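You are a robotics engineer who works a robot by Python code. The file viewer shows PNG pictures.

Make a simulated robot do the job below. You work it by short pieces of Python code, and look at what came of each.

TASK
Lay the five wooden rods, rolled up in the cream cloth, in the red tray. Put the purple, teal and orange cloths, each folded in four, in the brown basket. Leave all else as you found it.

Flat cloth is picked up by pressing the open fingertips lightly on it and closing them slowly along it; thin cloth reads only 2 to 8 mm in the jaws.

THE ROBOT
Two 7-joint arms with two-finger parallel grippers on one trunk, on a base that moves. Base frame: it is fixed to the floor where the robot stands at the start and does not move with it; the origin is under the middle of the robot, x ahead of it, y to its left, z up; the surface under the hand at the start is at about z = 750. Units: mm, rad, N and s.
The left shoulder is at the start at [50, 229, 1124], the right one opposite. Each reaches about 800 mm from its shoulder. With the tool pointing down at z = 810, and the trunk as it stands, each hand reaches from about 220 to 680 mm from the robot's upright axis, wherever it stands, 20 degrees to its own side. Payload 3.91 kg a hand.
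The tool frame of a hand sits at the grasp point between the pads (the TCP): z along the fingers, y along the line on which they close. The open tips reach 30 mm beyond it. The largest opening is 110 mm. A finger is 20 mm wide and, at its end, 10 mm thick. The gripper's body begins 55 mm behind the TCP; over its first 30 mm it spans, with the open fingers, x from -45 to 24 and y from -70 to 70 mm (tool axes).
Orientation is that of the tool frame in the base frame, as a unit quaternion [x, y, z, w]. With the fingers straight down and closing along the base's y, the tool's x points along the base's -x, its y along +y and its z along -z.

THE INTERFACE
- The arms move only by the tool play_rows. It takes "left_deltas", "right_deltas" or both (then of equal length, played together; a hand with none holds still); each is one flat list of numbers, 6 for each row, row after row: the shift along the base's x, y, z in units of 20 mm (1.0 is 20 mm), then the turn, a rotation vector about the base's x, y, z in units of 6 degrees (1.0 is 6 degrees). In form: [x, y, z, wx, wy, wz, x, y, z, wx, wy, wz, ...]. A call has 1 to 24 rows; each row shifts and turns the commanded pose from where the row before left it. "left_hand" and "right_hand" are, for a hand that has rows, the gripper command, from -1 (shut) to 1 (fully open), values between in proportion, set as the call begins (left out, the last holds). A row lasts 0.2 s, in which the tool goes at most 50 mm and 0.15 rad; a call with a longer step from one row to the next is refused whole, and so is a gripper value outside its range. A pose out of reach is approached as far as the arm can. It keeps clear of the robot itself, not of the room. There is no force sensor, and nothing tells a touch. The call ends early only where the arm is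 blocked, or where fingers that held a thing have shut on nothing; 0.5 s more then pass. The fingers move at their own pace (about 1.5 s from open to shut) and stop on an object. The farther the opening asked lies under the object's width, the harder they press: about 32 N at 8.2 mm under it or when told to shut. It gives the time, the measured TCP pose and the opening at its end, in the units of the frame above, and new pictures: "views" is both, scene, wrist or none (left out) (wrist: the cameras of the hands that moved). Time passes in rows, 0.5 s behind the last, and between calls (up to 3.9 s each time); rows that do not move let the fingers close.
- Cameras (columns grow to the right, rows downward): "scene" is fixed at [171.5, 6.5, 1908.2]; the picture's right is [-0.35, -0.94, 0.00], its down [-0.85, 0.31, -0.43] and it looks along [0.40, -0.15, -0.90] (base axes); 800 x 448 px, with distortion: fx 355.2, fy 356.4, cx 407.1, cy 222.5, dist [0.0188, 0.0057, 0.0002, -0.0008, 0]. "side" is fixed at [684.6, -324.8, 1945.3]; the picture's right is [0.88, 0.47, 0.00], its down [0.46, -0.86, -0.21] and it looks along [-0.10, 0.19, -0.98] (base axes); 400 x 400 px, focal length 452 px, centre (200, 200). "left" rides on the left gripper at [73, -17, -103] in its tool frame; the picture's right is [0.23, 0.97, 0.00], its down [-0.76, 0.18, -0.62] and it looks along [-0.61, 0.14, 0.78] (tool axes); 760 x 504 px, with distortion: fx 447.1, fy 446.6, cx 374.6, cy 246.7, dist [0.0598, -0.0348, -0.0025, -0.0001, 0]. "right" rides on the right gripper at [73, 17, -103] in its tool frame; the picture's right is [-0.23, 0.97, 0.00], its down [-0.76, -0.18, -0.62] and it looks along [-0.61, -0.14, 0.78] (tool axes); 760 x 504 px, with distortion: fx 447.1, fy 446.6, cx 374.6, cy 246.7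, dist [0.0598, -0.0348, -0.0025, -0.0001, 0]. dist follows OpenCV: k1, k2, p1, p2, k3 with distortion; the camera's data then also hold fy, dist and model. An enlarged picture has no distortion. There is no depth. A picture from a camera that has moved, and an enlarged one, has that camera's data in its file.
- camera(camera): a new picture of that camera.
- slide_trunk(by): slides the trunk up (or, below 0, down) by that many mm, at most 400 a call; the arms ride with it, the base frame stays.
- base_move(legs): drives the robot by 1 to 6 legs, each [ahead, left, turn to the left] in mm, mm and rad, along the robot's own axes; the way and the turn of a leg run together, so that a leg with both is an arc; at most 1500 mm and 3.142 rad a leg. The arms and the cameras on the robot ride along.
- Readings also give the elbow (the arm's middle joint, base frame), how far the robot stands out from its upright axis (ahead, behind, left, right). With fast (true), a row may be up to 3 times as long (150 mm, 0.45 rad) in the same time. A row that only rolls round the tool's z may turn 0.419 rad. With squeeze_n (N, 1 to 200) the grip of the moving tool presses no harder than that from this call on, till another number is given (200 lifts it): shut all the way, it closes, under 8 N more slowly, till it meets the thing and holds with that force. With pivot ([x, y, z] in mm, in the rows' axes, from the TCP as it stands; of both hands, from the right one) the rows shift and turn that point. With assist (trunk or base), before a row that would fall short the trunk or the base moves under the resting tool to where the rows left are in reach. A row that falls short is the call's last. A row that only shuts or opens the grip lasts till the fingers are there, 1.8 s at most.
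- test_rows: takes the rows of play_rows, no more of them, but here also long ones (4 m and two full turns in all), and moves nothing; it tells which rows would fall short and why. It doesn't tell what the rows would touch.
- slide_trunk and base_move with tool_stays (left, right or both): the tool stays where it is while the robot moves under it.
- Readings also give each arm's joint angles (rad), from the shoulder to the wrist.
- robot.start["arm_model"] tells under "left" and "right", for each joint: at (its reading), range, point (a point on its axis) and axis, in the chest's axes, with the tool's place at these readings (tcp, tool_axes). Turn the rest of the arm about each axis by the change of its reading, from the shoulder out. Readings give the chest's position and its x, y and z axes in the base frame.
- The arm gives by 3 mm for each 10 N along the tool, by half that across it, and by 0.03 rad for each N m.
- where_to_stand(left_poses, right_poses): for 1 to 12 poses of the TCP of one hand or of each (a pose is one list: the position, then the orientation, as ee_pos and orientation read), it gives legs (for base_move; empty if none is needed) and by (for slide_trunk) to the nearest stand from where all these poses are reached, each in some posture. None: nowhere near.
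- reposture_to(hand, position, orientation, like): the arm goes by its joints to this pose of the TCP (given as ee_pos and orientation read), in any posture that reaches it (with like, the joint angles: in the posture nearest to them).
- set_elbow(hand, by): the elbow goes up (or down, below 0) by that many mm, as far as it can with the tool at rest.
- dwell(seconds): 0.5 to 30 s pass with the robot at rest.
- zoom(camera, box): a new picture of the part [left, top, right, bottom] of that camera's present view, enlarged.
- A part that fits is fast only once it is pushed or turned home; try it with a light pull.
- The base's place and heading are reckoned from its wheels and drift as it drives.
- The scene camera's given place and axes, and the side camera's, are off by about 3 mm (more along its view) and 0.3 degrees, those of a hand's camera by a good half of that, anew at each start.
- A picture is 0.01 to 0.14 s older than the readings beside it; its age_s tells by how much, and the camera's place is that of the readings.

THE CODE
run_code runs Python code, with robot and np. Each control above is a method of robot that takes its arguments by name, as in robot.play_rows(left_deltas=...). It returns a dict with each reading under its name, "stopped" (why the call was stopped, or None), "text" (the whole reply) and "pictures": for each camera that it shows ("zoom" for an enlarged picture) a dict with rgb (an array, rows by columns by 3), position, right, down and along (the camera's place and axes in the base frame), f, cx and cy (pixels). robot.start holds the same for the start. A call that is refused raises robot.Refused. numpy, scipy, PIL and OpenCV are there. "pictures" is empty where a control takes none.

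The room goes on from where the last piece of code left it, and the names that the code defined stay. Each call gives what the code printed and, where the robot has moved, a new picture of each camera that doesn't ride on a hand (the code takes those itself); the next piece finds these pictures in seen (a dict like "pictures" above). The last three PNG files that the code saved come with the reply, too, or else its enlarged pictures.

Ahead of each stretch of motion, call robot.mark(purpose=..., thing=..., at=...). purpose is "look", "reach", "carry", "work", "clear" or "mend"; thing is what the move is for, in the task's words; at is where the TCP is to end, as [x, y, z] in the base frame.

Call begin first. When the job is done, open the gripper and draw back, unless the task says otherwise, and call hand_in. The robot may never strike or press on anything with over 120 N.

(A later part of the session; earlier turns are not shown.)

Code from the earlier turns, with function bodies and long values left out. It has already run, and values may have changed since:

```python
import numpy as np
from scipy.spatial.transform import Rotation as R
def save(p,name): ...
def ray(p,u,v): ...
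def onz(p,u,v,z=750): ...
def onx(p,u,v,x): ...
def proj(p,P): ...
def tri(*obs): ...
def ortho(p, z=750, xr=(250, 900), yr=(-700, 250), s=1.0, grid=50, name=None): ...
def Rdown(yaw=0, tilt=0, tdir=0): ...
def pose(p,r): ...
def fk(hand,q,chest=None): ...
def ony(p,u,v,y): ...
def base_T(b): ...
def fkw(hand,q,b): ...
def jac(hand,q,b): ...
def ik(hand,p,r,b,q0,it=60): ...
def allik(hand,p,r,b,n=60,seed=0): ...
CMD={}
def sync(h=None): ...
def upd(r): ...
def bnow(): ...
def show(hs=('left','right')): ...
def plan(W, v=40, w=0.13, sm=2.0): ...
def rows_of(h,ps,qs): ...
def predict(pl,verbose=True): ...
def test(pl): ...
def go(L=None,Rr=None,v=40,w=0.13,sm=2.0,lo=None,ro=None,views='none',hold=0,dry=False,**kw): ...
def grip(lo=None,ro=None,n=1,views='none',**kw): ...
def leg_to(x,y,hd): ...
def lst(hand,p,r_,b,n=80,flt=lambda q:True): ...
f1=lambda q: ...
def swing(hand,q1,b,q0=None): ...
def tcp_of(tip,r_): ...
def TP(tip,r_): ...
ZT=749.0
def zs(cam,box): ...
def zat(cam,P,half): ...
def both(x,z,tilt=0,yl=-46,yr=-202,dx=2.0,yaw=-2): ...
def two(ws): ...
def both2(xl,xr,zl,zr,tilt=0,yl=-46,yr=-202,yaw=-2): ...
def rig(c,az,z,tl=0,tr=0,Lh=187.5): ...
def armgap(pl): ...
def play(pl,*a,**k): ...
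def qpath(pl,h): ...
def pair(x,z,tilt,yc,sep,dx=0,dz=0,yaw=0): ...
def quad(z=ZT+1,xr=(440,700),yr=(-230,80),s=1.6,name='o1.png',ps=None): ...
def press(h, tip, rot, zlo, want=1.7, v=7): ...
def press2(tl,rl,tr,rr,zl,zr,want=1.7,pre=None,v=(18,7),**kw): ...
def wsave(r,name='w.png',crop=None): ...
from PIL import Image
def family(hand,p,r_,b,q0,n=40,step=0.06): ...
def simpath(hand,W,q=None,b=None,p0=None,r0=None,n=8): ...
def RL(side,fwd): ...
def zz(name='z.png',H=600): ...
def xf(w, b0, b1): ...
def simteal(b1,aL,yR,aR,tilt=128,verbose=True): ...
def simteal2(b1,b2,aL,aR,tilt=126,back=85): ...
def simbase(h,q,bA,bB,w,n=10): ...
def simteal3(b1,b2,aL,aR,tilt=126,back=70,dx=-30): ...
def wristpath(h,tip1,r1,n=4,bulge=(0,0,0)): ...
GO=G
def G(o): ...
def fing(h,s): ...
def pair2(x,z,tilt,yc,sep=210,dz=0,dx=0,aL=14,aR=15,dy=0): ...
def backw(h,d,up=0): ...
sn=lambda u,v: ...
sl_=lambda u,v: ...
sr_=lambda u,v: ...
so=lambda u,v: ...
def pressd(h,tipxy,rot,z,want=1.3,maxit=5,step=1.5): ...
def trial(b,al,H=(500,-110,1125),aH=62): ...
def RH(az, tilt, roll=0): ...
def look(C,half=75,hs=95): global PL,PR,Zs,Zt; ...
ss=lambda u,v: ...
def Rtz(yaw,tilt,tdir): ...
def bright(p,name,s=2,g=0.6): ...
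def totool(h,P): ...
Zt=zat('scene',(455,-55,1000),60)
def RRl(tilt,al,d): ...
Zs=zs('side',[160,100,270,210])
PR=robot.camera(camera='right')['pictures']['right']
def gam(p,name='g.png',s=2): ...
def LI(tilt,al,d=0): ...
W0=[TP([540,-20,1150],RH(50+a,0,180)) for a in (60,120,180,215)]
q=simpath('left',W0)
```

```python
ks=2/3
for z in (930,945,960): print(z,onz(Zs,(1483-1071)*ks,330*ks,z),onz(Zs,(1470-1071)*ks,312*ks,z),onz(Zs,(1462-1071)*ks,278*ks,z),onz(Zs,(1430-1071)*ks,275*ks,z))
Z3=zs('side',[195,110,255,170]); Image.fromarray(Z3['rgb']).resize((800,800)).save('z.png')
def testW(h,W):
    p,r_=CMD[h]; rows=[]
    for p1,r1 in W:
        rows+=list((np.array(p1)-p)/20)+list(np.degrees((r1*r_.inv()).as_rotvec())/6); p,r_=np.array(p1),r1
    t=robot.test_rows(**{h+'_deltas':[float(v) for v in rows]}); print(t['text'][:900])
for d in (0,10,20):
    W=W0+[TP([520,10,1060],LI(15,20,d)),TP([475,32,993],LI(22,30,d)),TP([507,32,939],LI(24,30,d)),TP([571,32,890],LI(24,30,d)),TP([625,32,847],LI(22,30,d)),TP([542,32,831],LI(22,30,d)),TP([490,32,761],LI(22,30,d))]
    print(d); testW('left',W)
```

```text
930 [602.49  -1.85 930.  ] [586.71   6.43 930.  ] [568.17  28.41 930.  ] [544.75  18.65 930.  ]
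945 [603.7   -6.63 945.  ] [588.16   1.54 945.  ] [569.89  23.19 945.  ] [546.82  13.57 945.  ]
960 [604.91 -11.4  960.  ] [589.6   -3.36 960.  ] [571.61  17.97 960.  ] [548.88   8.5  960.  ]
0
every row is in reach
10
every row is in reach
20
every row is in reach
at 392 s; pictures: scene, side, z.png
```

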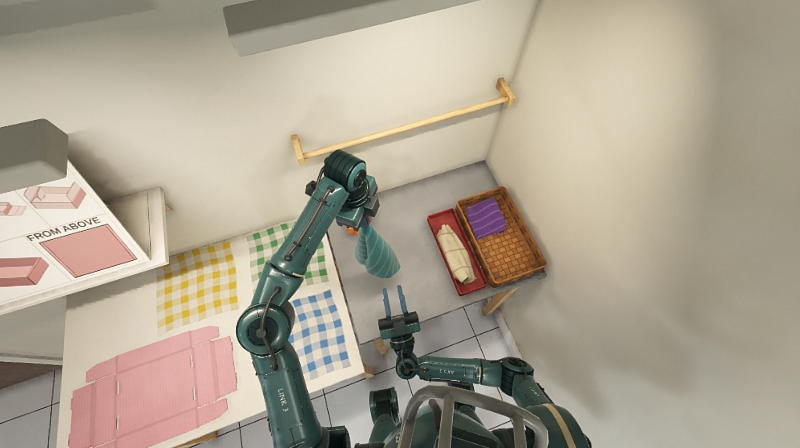

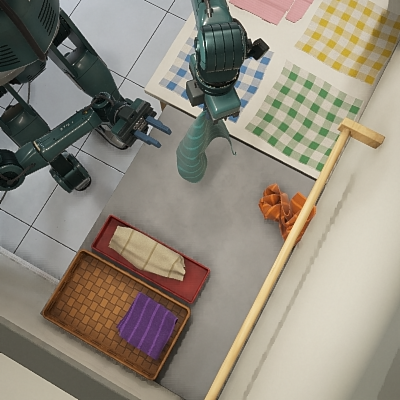

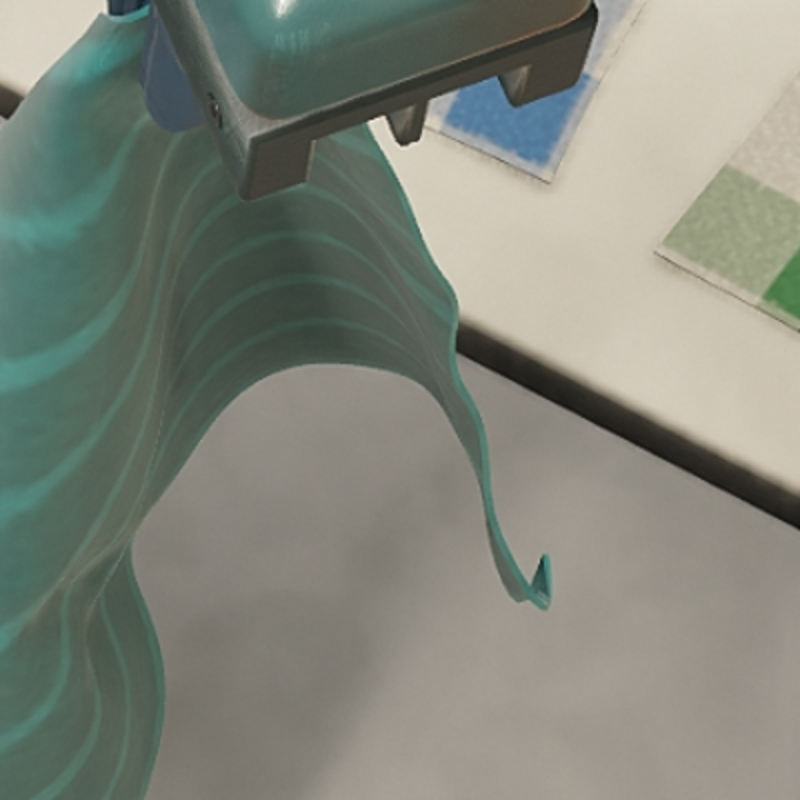

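```python
robot.mark(purpose='work',thing='teal cloth',at=[540,-20,1150])
WL=[TP([540,-20,1150],RH(50,-3,180-a)) for a in (69,138,207)]
WR=[TP([430,-48,931],RH(-7,112,0)),TP([428,-54,932],RH(-6,110,0)),TP([428,-60,932],RH(-5,108,0))]
r=go(L=WL,Rr=WR,v=30,w=0.22,sm=3); show()
```

```text
left [ 541.6  -18.8 1179.7] err [ 0.6 -0.  -0.3] rot err [-0.2  0.3 -0.1] open 1.9 elbow [333.1, 189.8, 1309.9] q [ 2.26  0.18 -2.15  0.86  2.4  -1.72  2.15]
right [399.7 -55.6 922.2] err [ 0.1  1.9 -0.5] rot err [ 0.  -0.3  0.2] open 30.1 elbow [88.1, -309.9, 849.1] q [ 0.45  0.22 -1.37  1.81 -1.39 -1.22  1.58]
t 396.8 base [-20.1, 9.5, -0.265] chest [-22.2, 5.7, 1123.8] stopped None
at 397 s; pictures: scene, side
```

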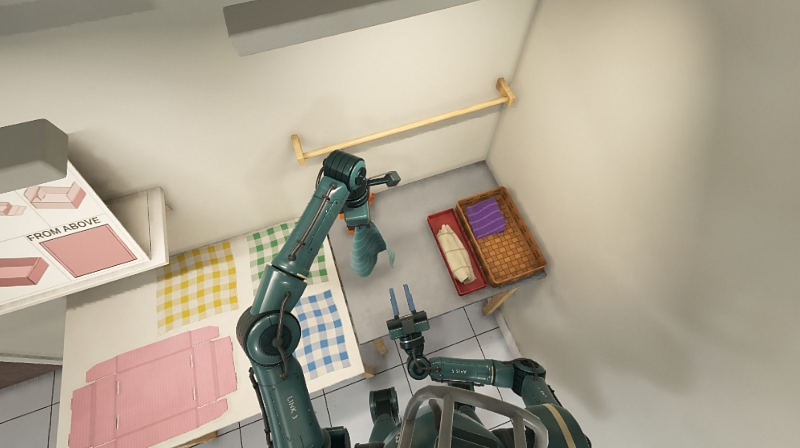

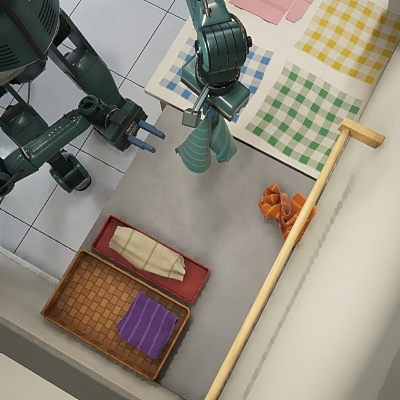

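```python
look([510,-40,960],half=70,hs=100)
gam(PR,'w.png'); P1=PR
```

```text
scales [0.7466666666666667, 0.6666666666666666] split at 1071
at 400 s; pictures: z.png, w.png
```

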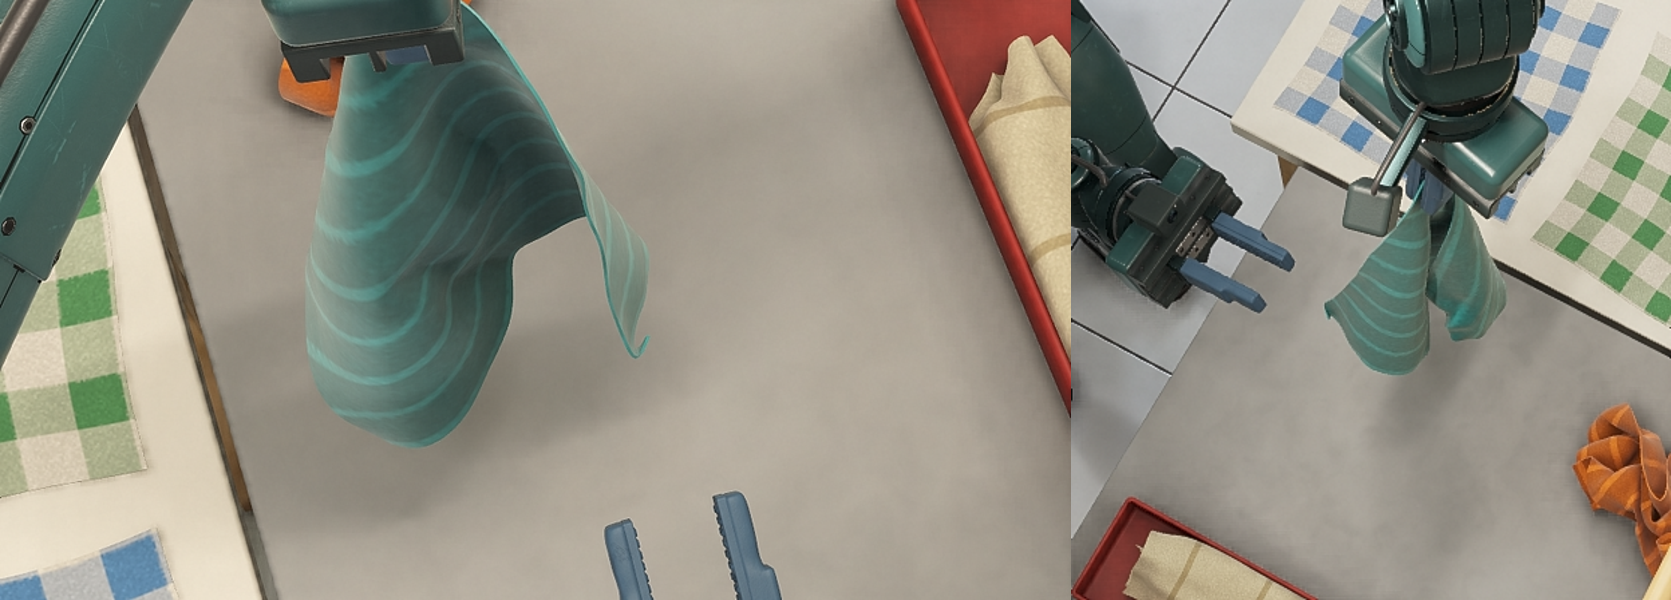

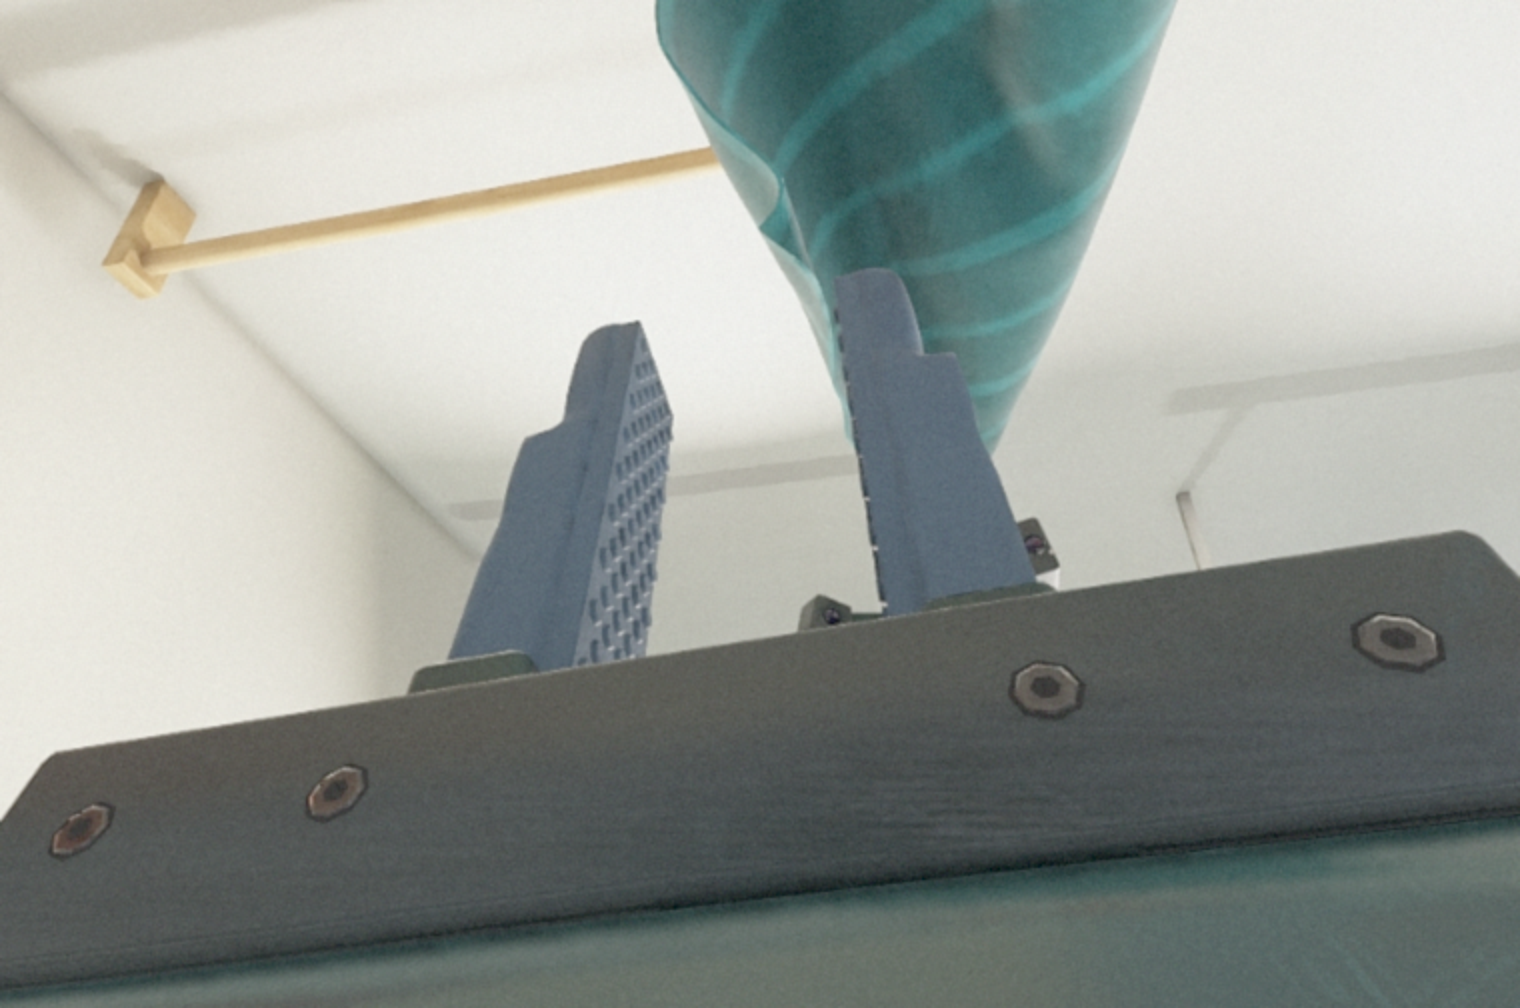

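```python
kt=0.7467
print('ear tip',tri((P1,762/2,228/2),(Zt,647*kt,338*kt)),tri((P1,762/2,228/2),(Zs,(1329-1071)*ks,320*ks)))
print('fold lo',tri((P1,782/2,180/2),(Zt,637*kt,357*kt)))
print('fold hi',tri((P1,810/2,270/2),(Zt,632*kt,352*kt)),tri((P1,810/2,270/2),(Zs,(1325-1071)*ks,305*ks)))
print('low edge',tri((P1,660/2,30/2),(Zt,649*kt,265*kt)))
Zr=zs('right',[330,40,480,160]); gam(Zr,'w.png',1.3)
Z3=zat('scene',[490,-62,950],20); Image.fromarray(Z3['rgb']).save('z.png'); print(Z3['rgb'].shape,Zr['rgb'].shape)
```

```text
ear tip (array([485.4, -67.2, 957.3]), [4.5, 4.5]) (array([486.2, -65.1, 956.5]), [2.4, 2.4])
fold lo (array([484. , -61.3, 944.5]), [5.6, 5.6])
fold hi (array([479.3, -58.7, 966.3]), [5.4, 5.4]) (array([478.6, -56.6, 963.2]), [3.6, 3.6])
low edge (array([521.7, -82.4, 928.8]), [2.0, 2.0])
(448, 800, 3) (505, 760, 3)
at 401 s; pictures: w.png, z.png
```

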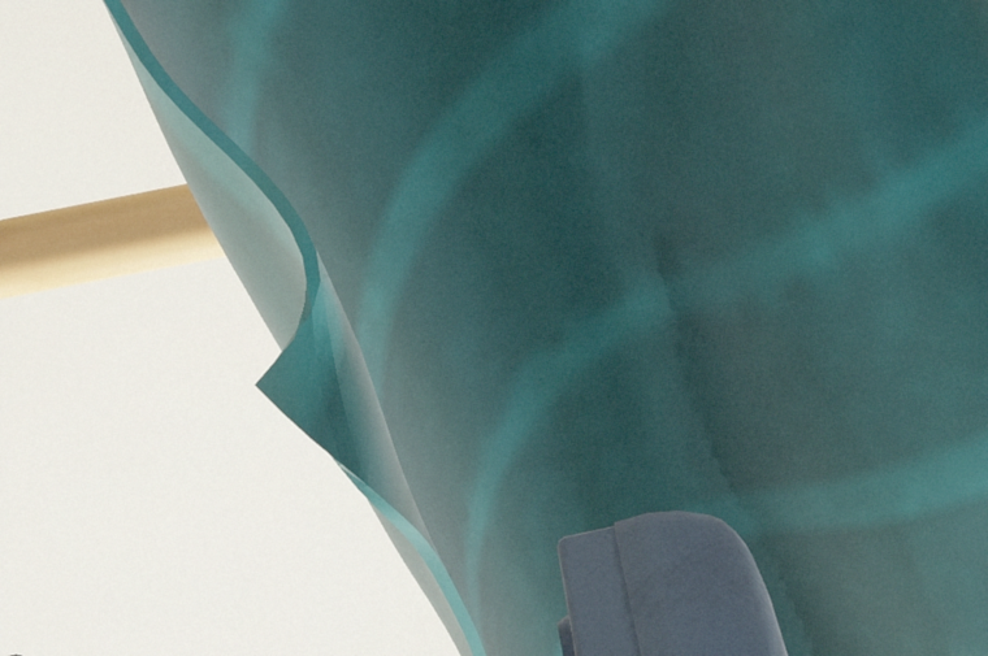

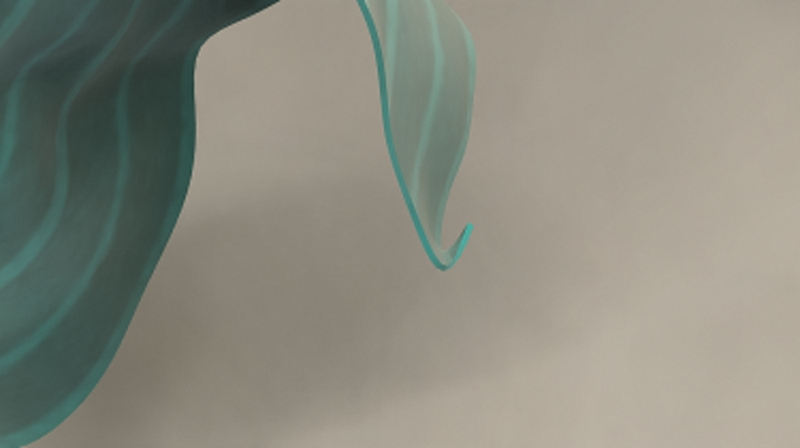

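```python
robot.mark(purpose='reach',thing='teal cloth',at=[465,-53,968])
r=go(Rr=[TP([465,-53,968],RH(-18,104,0))],v=25,w=0.1); show()
P2=robot.camera(camera='right')['pictures']['right']
Zr2=zs('right',[290,60,470,200]); gam(Zr2,'w.png',1.3)
Z3=zat('scene',[485,-60,965],25); Image.fromarray(Z3['rgb']).save('z.png'); print(Z3['rgb'].shape,Zr2['rgb'].shape)
for s in (1,-1): print(fing('right',s),proj(Z3,fing('right',s)))
```

```text
left [ 541.4  -18.9 1179.7] err [ 0.4 -0.1 -0.3] rot err [-0.2  0.2 -0.2] open 1.9 elbow [333.0, 189.1, 1308.8] q [ 2.26  0.18 -2.15  0.86  2.4  -1.72  2.14]
right [437.8 -42.5 960.3] err [ 0.5  1.5 -0.4] rot err [ 0.1 -0.5  0.2] open 30.1 elbow [120.9, -244.1, 853.0] q [ 0.49 -0.02 -1.26  1.69 -1.3  -1.36  1.36]
t 402.7 base [-20.1, 9.5, -0.265] chest [-22.1, 6.0, 1122.8] stopped None
(448, 800, 3) (505, 760, 3)
[470.05 -37.06 967.84] [309.9 345.7]
[460.86 -65.72 967.73] [484.79 338.64]
at 403 s; pictures: scene, side, w.png, z.png
```

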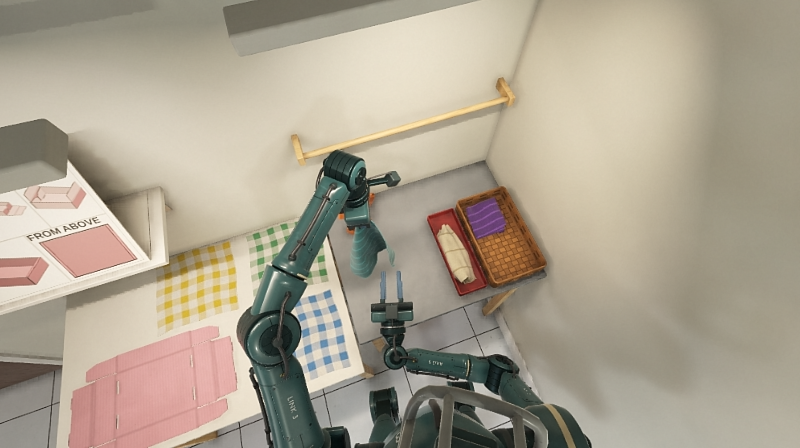

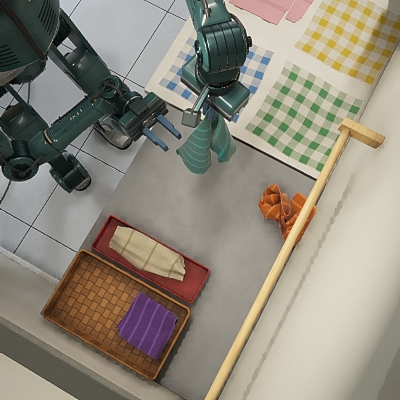

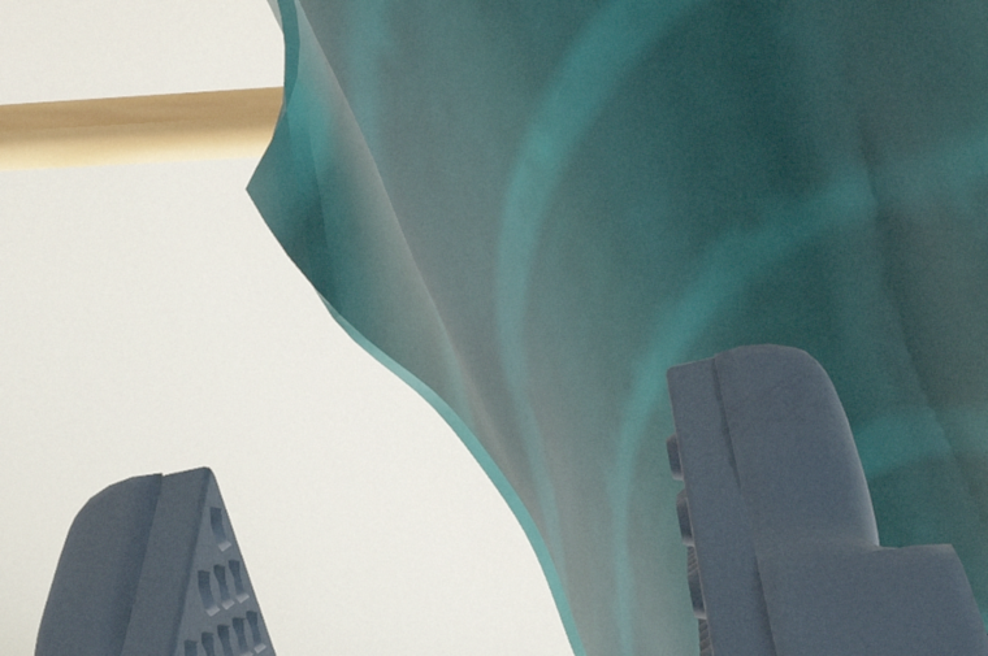

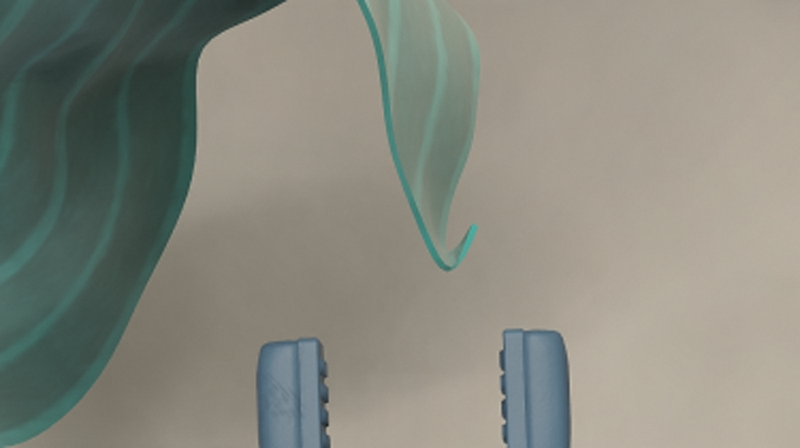

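```python
s=1/1.3
print('ear',tri((Zr,256*s,385*s),(Zr2,246*s,189*s)),tri((Zr2,246*s,189*s),(Z3,475-16.5,226+5)))
print('hi',tri((Zr,418*s,535*s),(Zr2,425*s,390*s)),tri((Zr2,425*s,390*s),(Z3,450-16.5,268+5)))
print('edge',tri((Zr2,525*s,520*s),(Z3,425-16.5,230+5)),tri((Zr2,570*s,640*s),(Z3,405-16.5,180+5)))
print('lo',tri((Zr2,290*s,70*s),(Z3,447-16.5,255+5)))
```

```text
ear (array([483. , -70.2, 951.5]), [0.3, 0.3]) (array([485. , -70.1, 953. ]), [1.2, 1.2])
hi (array([481.1, -60.3, 968.6]), [0.5, 0.5]) (array([476.4, -60. , 965.5]), [1.6, 1.6])
edge (array([479.1, -56.7, 981.8]), [2.0, 2.0]) (array([482.4, -56.1, 999.5]), [1.0, 1.0])
lo (array([484.9, -64.1, 943.5]), [0.8, 0.8])
at 403 s; pictures: none, as the robot has not moved
```

```python
robot.mark(purpose='reach',thing='teal cloth',at=[498,-67,978])
r=go(Rr=[TP([498,-67,978],RH(-20,104,0))],v=16,sm=1.5)
Zr3=zs('right',[290,60,470,200]); gam(Zr3,'w0.png',1)
r=grip(ro=0,squeeze_n=25); show()
Zr4=zs('right',[290,60,470,240]); gam(Zr4,'w.png',1.3)
Z3=zat('scene',[485,-60,965],35); Image.fromarray(Z3['rgb']).save('z.png')
```

```text
left [ 541.5  -18.8 1179.7] err [ 0.5 -0.  -0.3] rot err [-0.2  0.2 -0.2] open 1.9 elbow [333.2, 190.0, 1309.2] q [ 2.26  0.18 -2.15  0.86  2.4  -1.72  2.14]
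right [470.9 -54.9 969.6] err [ 0.3  2.1 -1.1] rot err [-0.  -0.4  0.2] open 1.9 elbow [137.1, -240.1, 863.0] q [ 0.55 -0.04 -1.2   1.61 -1.26 -1.32  1.37]
t 405.8 base [-20.1, 9.5, -0.265] chest [-22.1, 6.0, 1122.8] stopped None
at 406 s; pictures: scene, side, w0.png, w.png, z.png
```

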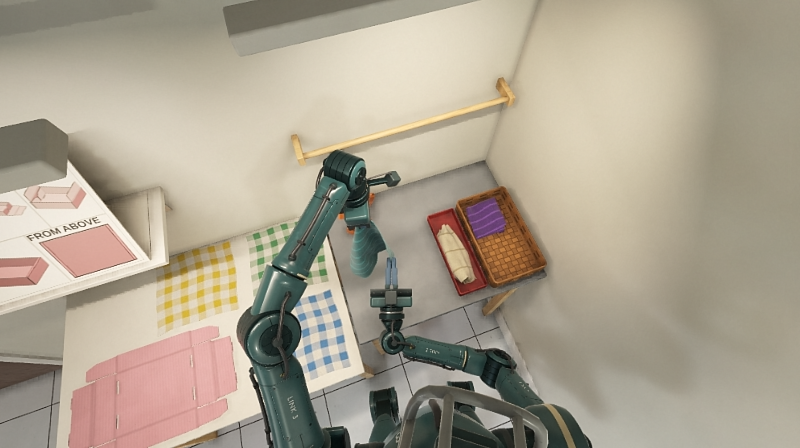

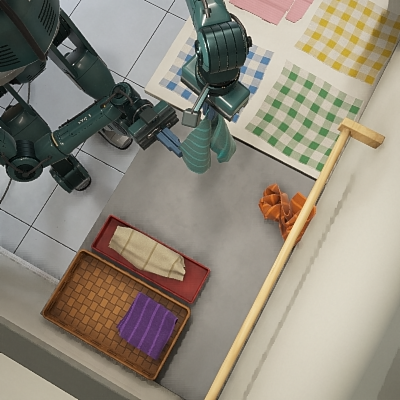

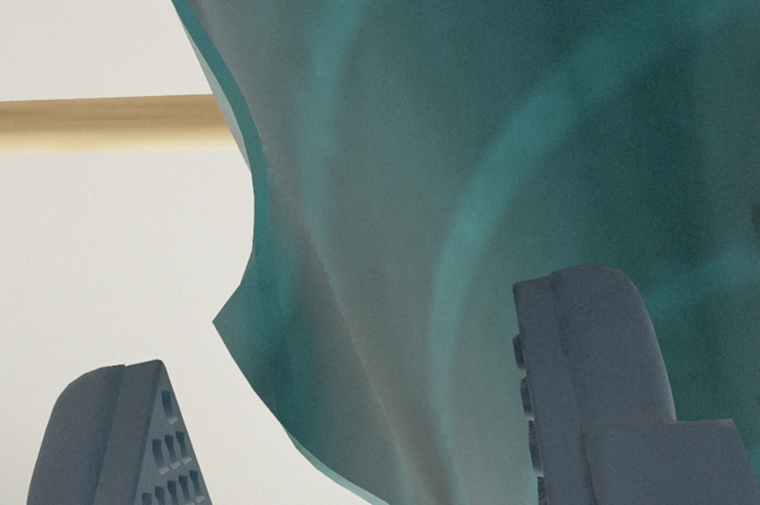

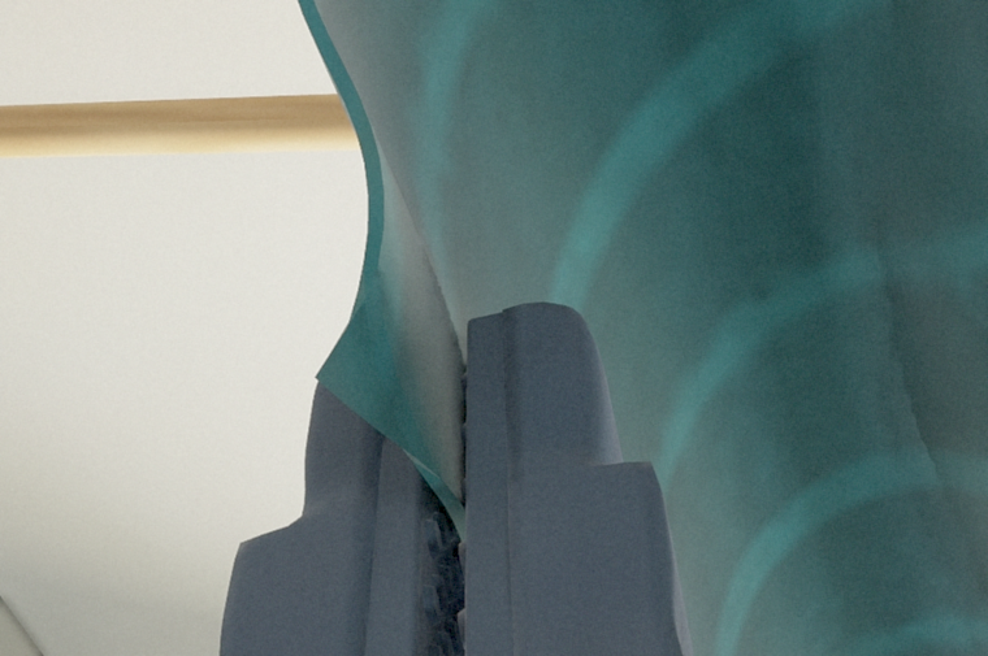

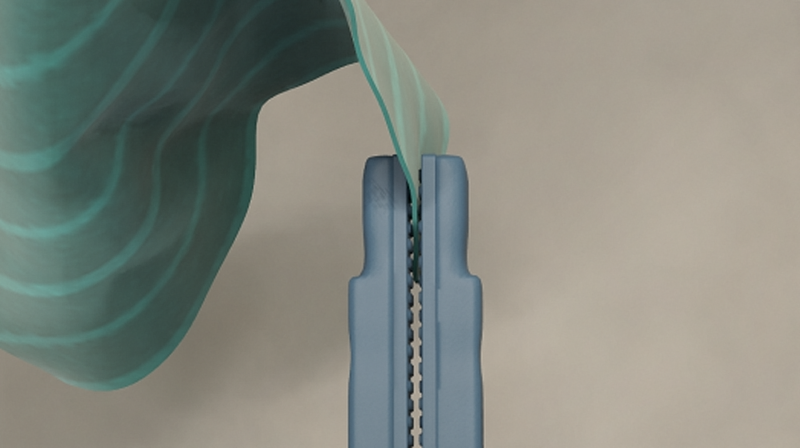

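```python
def pair3(x,z,tilt,yc=-73,sep=188,aL=32,aR=-12,d=10,tl=None,dz=0,dx=0):
    tl=tilt if tl is None else tl
    return TP([x+dx,yc+sep/2,z+dz],LI(tl,aL,d)),TP([x-dx,yc-sep/2,z-dz],GO(90,tilt,aR))
for aR in (-15,0):
  S=[(TP([530,-5,1110],LI(5,10,8)),TP([495,-105,990],RH(-10,85,-35))),
   (TP([505,12,1050],LI(15,22,10)),TP([485,-150,1000],GO(90,58,aR*0.5)*R.from_euler('z',20,degrees=True))),
   pair3(472,ZT+250,40,aR=aR,tl=22),pair3(476,ZT+221,39,aR=aR,tl=22),pair3(517,ZT+190,34,aR=aR,tl=22),pair3(581,ZT+141,30,aR=aR,tl=22),pair3(625,ZT+98,28,aR=aR,tl=20),pair3(552,ZT+82,28,aR=aR,tl=20),pair3(490,ZT+12,34,aR=aR,tl=22)]
  print('aR',aR)
  simpath('right',[s[1] for s in S]); testW('right',[s[1] for s in S])
simpath('left',[s[0] for s in S]); testW('left',[s[0] for s in S])
print([round(np.linalg.norm((s[0][0]+30*s[0][1].apply([0,0,1]))-(s[1][0]+30*s[1][1].apply([0,0,1])))) for s in S])
print(RH(0,40,-90).as_matrix().round(2),GO(90,40,0).as_matrix().round(2))
```

```text
aR -15
  tip [ 495. -105.  990.] q [ 0.65  0.15 -1.1   1.98 -0.62 -1.37  0.44] elb [ 149. -307.  883.] err 0.0
  tip [ 485. -150. 1000.] q [ 0.99  0.47 -0.97  2.11  0.45 -1.41 -0.31] elb [ 171. -412.  977.] err 0.0
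  tip [ 472. -167.  999.] q [ 1.15  0.54 -0.93  1.97  0.97 -1.44 -0.75] elb [ 175. -435. 1021.] err 0.0
  tip [ 476. -167.  970.] q [ 1.1   0.55 -0.96  1.95  0.94 -1.39 -0.76] elb [ 169. -435. 1008.] err 0.0
  tip [ 517. -167.  939.] q [ 1.12  0.45 -0.99  1.71  0.98 -1.36 -0.87] elb [ 190. -412. 1007.] err 0.0
  tip [ 581. -167.  890.] q [ 1.15  0.29 -1.03  1.3   1.01 -1.25 -1.06] elb [ 220. -369. 1008.] err 0.0
  tip [ 625. -167.  847.] q [ 1.18  0.12 -1.04  0.91  1.04 -1.13 -1.26] elb [ 242. -323. 1014.] err 0.0
  tip [ 552. -167.  831.] q [ 1.03  0.34 -1.07  1.38  0.96 -1.19 -1.03] elb [ 197. -378.  978.] err 0.0
  tip [ 490. -167.  761.] q [ 0.8   0.49 -1.12  1.64  0.72 -1.01 -0.89] elb [ 134. -408.  932.] err 0.0
every row is in reach
aR 0
  tip [ 495. -105.  990.] q [ 0.65  0.15 -1.1   1.98 -0.62 -1.37  0.44] elb [ 149. -307.  883.] err 0.0
  tip [ 485. -150. 1000.] q [ 0.97  0.36 -0.97  2.09  0.3  -1.58 -0.31] elb [ 185. -384.  966.] err 0.0
  tip [ 472. -167.  999.] q [ 1.15  0.37 -0.95  1.97  0.71 -1.75 -0.67] elb [ 206. -393. 1013.] err 0.0
  tip [ 476. -167.  970.] q [ 1.1   0.38 -0.98  1.95  0.67 -1.7  -0.67] elb [ 200. -394. 1000.] err 0.0
  tip [ 517. -167.  939.] q [ 1.12  0.31 -1.    1.71  0.7  -1.61 -0.76] elb [ 213. -375. 1002.] err 0.0
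  tip [ 581. -167.  890.] q [ 1.15  0.17 -1.04  1.3   0.71 -1.44 -0.92] elb [ 234. -336. 1006.] err 0.0
  tip [ 625. -167.  847.] q [ 1.18  0.03 -1.05  0.92  0.72 -1.27 -1.06] elb [ 251. -294. 1014.] err 0.0
  tip [ 552. -167.  831.] q [ 1.03  0.22 -1.08  1.38  0.66 -1.4  -0.87] elb [ 213. -346.  974.] err 0.0
  tip [ 490. -167.  761.] q [ 0.81  0.38 -1.17  1.65  0.43 -1.28 -0.7 ] elb [ 154. -378.  925.] err 0.0
every row is in reach
  tip [ 530.   -5. 1110.] q [ 2.35  0.42 -2.18  1.33  2.33 -1.36  2.36] elb [ 322.  266. 1318.] err 0.0
  tip [ 505.   12. 1050.] q [ 2.41  0.7  -2.27  1.82  2.09 -0.91  2.47] elb [ 303.  350. 1298.] err 0.0
  tip [472.  21. 999.] q [ 2.43  0.87 -2.43  2.13  1.74 -0.56  2.65] elb [ 287.  397. 1272.] err 0.0
  tip [476.  21. 970.] q [ 2.37  0.85 -2.47  2.13  1.63 -0.48  2.72] elb [ 298.  389. 1267.] err 0.0
  tip [517.  21. 939.] q [ 2.23  0.81 -2.45  1.97  1.69 -0.43  2.58] elb [ 321.  374. 1247.] err 0.0
  tip [581.  21. 890.] q [ 1.96  0.76 -2.33  1.68  1.87 -0.41  2.26] elb [ 352.  353. 1200.] err 0.0
  tip [625.  21. 847.] q [ 1.73  0.7  -2.16  1.4   2.05 -0.49  1.98] elb [ 371.  332. 1150.] err 0.0
  tip [552.  21. 831.] q [ 1.93  0.69 -2.48  1.73  1.75 -0.23  2.42] elb [ 362.  335. 1194.] err 0.0
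  tip [490.  21. 761.] q [ 1.47  0.89 -2.08  1.88  0.83 -0.44  3.  ] elb [ 345.  382. 1092.] err 0.0
every row is in reach
[160, 171, 188, 188, 188, 188, 188, 188, 188]
[[-0.   -0.77  0.64]
 [-1.    0.    0.  ]
 [-0.   -0.64 -0.77]] [[-0.   -0.77  0.64]
 [-1.    0.    0.  ]
 [-0.   -0.64 -0.77]]
at 406 s; pictures: scene, side
```

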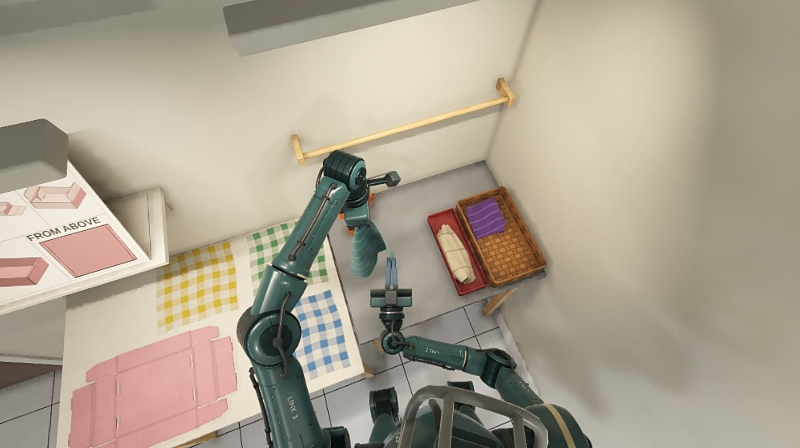

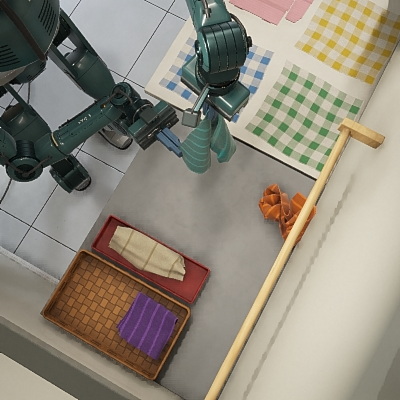

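```python
aR=-15
S=[(TP([530,-5,1110],LI(5,10,8)),TP([495,-105,990],RH(-10,85,-35))),
   (TP([505,12,1050],LI(15,22,10)),TP([485,-150,1000],GO(90,58,aR*0.5)*R.from_euler('z',20,degrees=True))),
   pair3(472,ZT+255,40,aR=aR,tl=22,sep=186)]
pl=go(**two(S),dry=True,w=0.14); g=armgap(pl); print(g)
if g.min()>150:
    robot.mark(purpose='work',thing='teal cloth',at=[472,-166,1004])
    r=play(pl); show()
```

```text
pred left rows 17 q [ 2.44  0.87 -2.42  2.13  1.76 -0.57  2.64] elbow [ 286.  396. 1274.] min y 194.0 max err 0.0
pred right rows 17 q [ 1.16  0.54 -0.93  1.97  0.98 -1.45 -0.75] elbow [ 177. -434. 1023.] min y -434.0 max err 0.0
test: every row is in reach
[323. 313. 301. 289. 277. 266. 257. 250. 244. 241. 240. 241. 244. 248. 256. 264. 267.]
left [ 461.7   35.2 1028. ] err [-0.8 -0.7  0.4] rot err [-0.4  0.1  0.1] open 1.9 elbow [297.0, 412.9, 1234.0] q [ 2.26  0.97 -2.19  2.13  1.65 -0.72  2.68]
right [ 453.5 -171.4 1025.7] err [ 0.1  2.4 -0.5] rot err [0.4 0.2 0.1] open 1.9 elbow [176.9, -435.9, 1027.1] q [ 1.17  0.55 -0.95  1.97  0.99 -1.44 -0.73]
t 409.8 base [-20.1, 9.5, -0.265] chest [-22.1, 5.9, 1122.3] stopped None
at 410 s; pictures: scene, side
```

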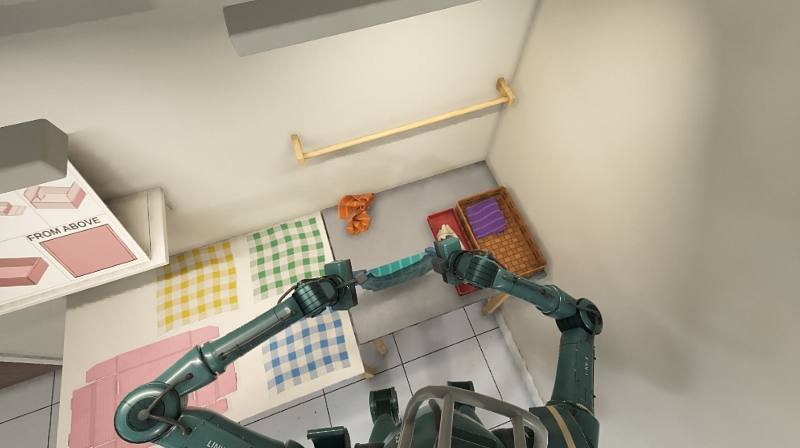

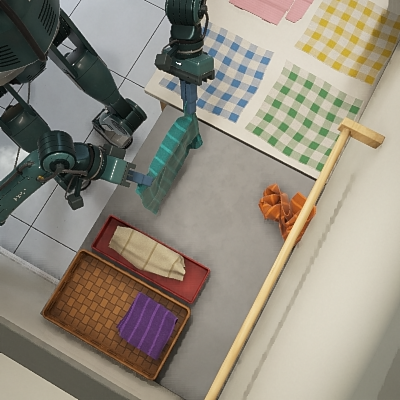

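```python
look([480,-75,900],half=65,hs=100)
```

```text
scales [0.7466666666666667, 0.6666666666666666] split at 1071
at 411 s; pictures: w.png, z.png
```

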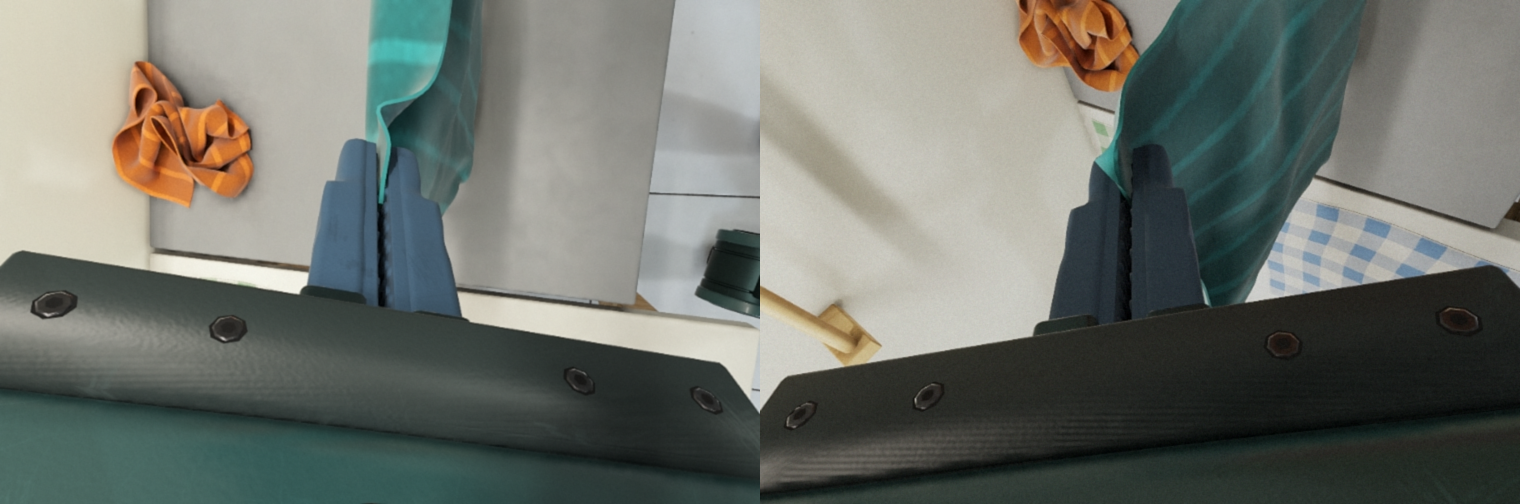

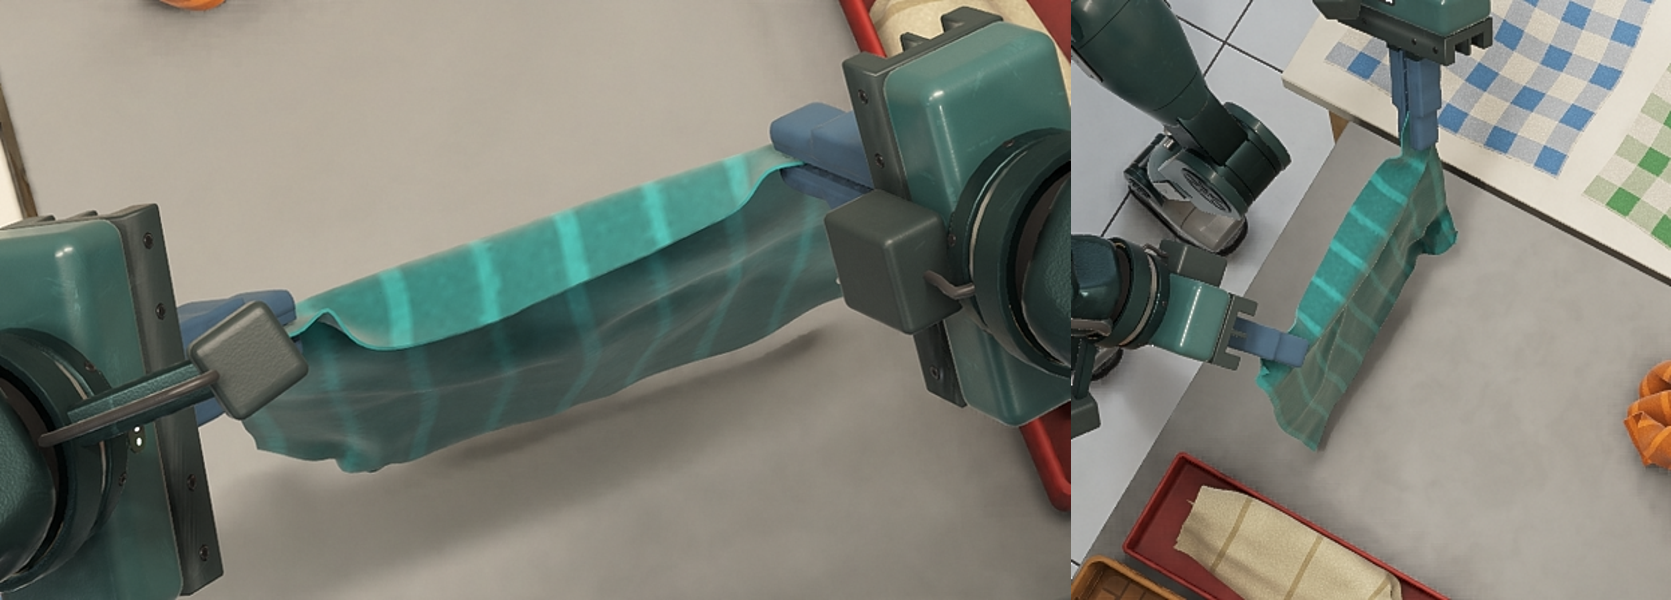

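```python
Za=zs('side',[165,110,215,160]); Zb=zs('side',[130,170,180,220])
Image.fromarray(np.hstack([Za['rgb'],Zb['rgb']])).resize((1600,800)).save('z.png')
print('D',tri((Zs,(1315-1071)*ks,450*ks),(PR,597,0)))
for z in (775,785): print(onz(Zs,(1315-1071)*ks,450*ks,z),onz(Zs,(1455-1071)*ks,240*ks,z),onz(Zs,(1445-1071)*ks,255*ks,z),onz(Zs,(1420-1071)*ks,257*ks,z),onz(Zt,257*kt,448*kt,z),onz(Zt,355*kt,472*kt,z))
Zc=zs('scene',[350,270,390,300]); Image.fromarray(Zc['rgb']).save('z2.png')
Zd=zs('right',[440,100,640,320]); gam(Zd,'w.png',1.3)
```

```text
D (array([ 471.4, -175.7,  866.2]), [31.4, 31.4])
[ 477.52 -188.1   775.  ] [494.01  41.12 775.  ] [492.79  24.21 775.  ] [473.74  11.81 775.  ] [502.39  39.34 775.  ] [479.95   6.13 775.  ]
[ 479.29 -189.27  785.  ] [495.64  37.99 785.  ] [494.43  21.23 785.  ] [475.55   8.93 785.  ] [499.47  39.05 785.  ] [477.23   6.13 785.  ]
at 411 s; pictures: z.png, z2.png, w.png
```

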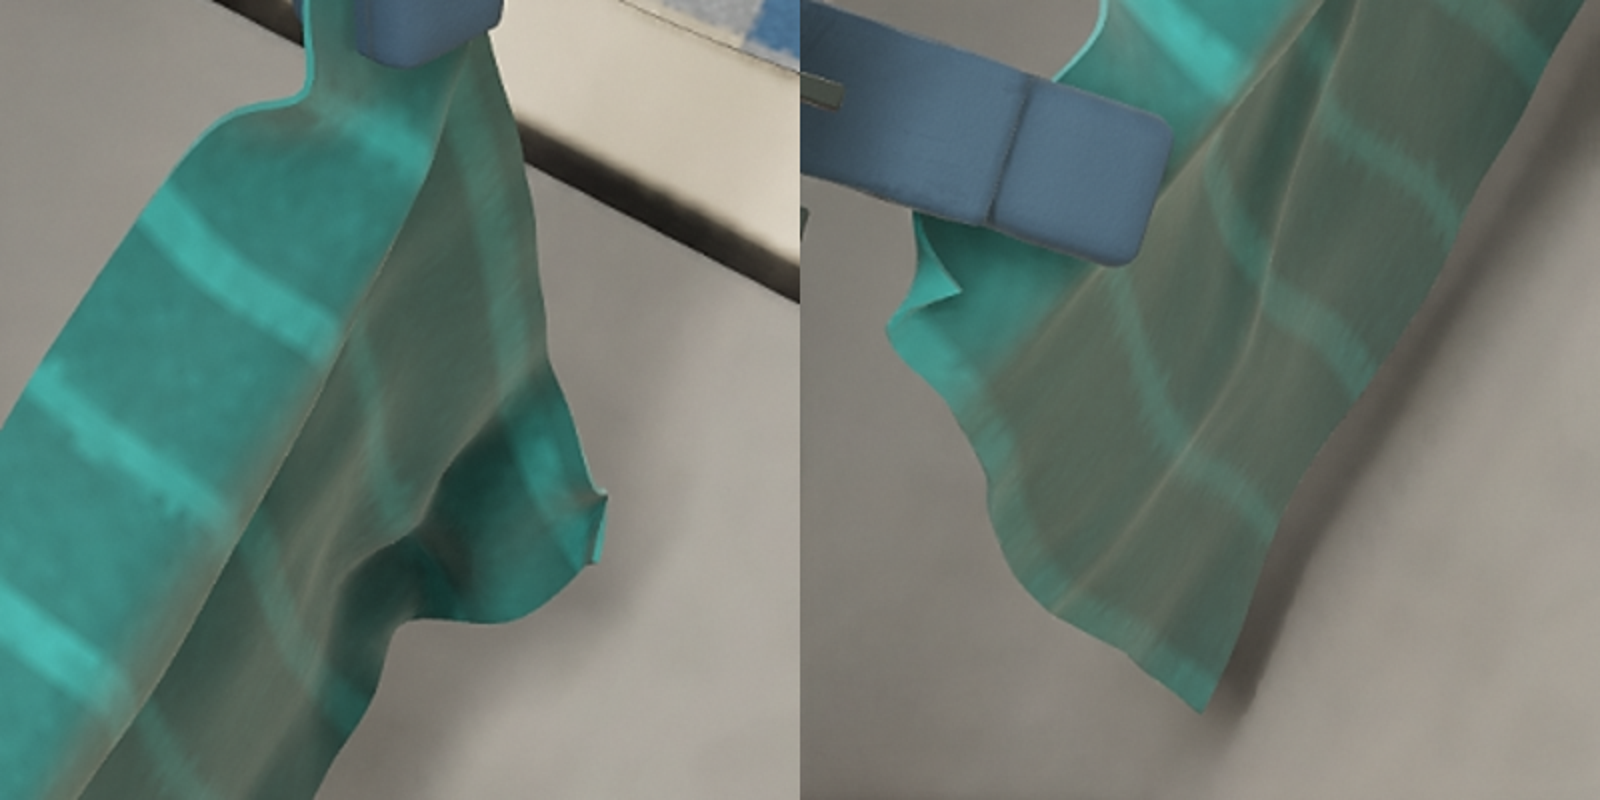

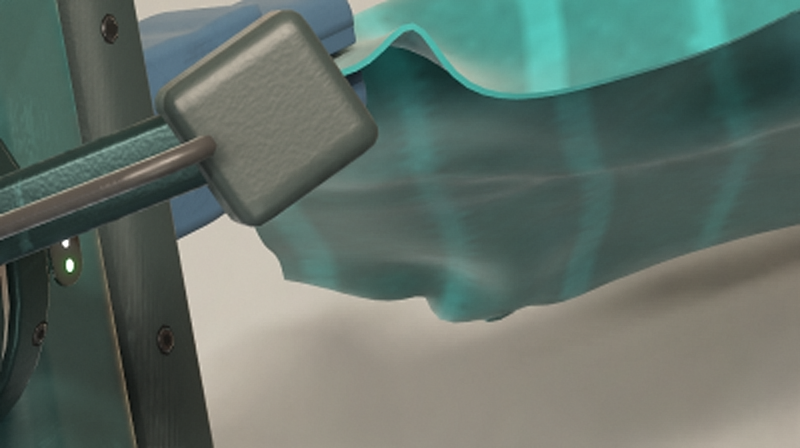

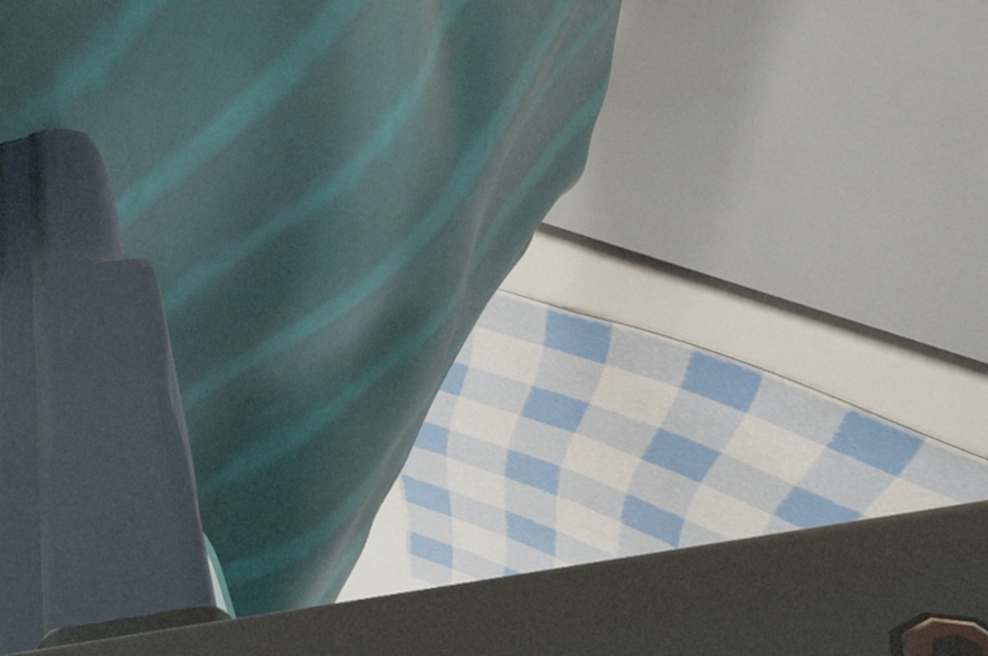

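```python
def p3(x,h,tilt,dz=0,dx=0,tl=22,sep=187,aL=32): 
    a,b=pair3(x,ZT+h,tilt,aR=-15,tl=tl,sep=sep,aL=aL,dx=dx)
    return (a[0]+[0,0,dz],a[1]),b
S=[p3(474,228,40,dz=20),p3(492,212,38,dz=20),p3(525,188,35,dz=12)]
robot.mark(purpose='work',thing='teal cloth',at=[525,-167,ZT+188])
r=go(**two(S),v=[25,16,22],sm=1.5); show()
look([490,-75,800],half=62,hs=85)
```

```text
left [515.3  35.9 973.1] err [-0.2 -0.5  0.5] rot err [-0.4  0.1  0.1] open 1.9 elbow [323.9, 395.9, 1202.0] q [ 2.03  0.92 -2.15  1.94  1.62 -0.63  2.54]
right [ 509.  -171.9  960.3] err [ 0.6  2.4 -0.4] rot err [-0.1  0.   0.1] open 1.9 elbow [193.0, -410.1, 1010.1] q [ 1.13  0.44 -1.02  1.68  0.97 -1.32 -0.87]
t 412.8 base [-20.1, 9.5, -0.265] chest [-22.2, 5.9, 1122.3] stopped None
scales [0.7466666666666667, 0.6666666666666666] split at 1071
at 413 s; pictures: scene, side, w.png, z.png
```

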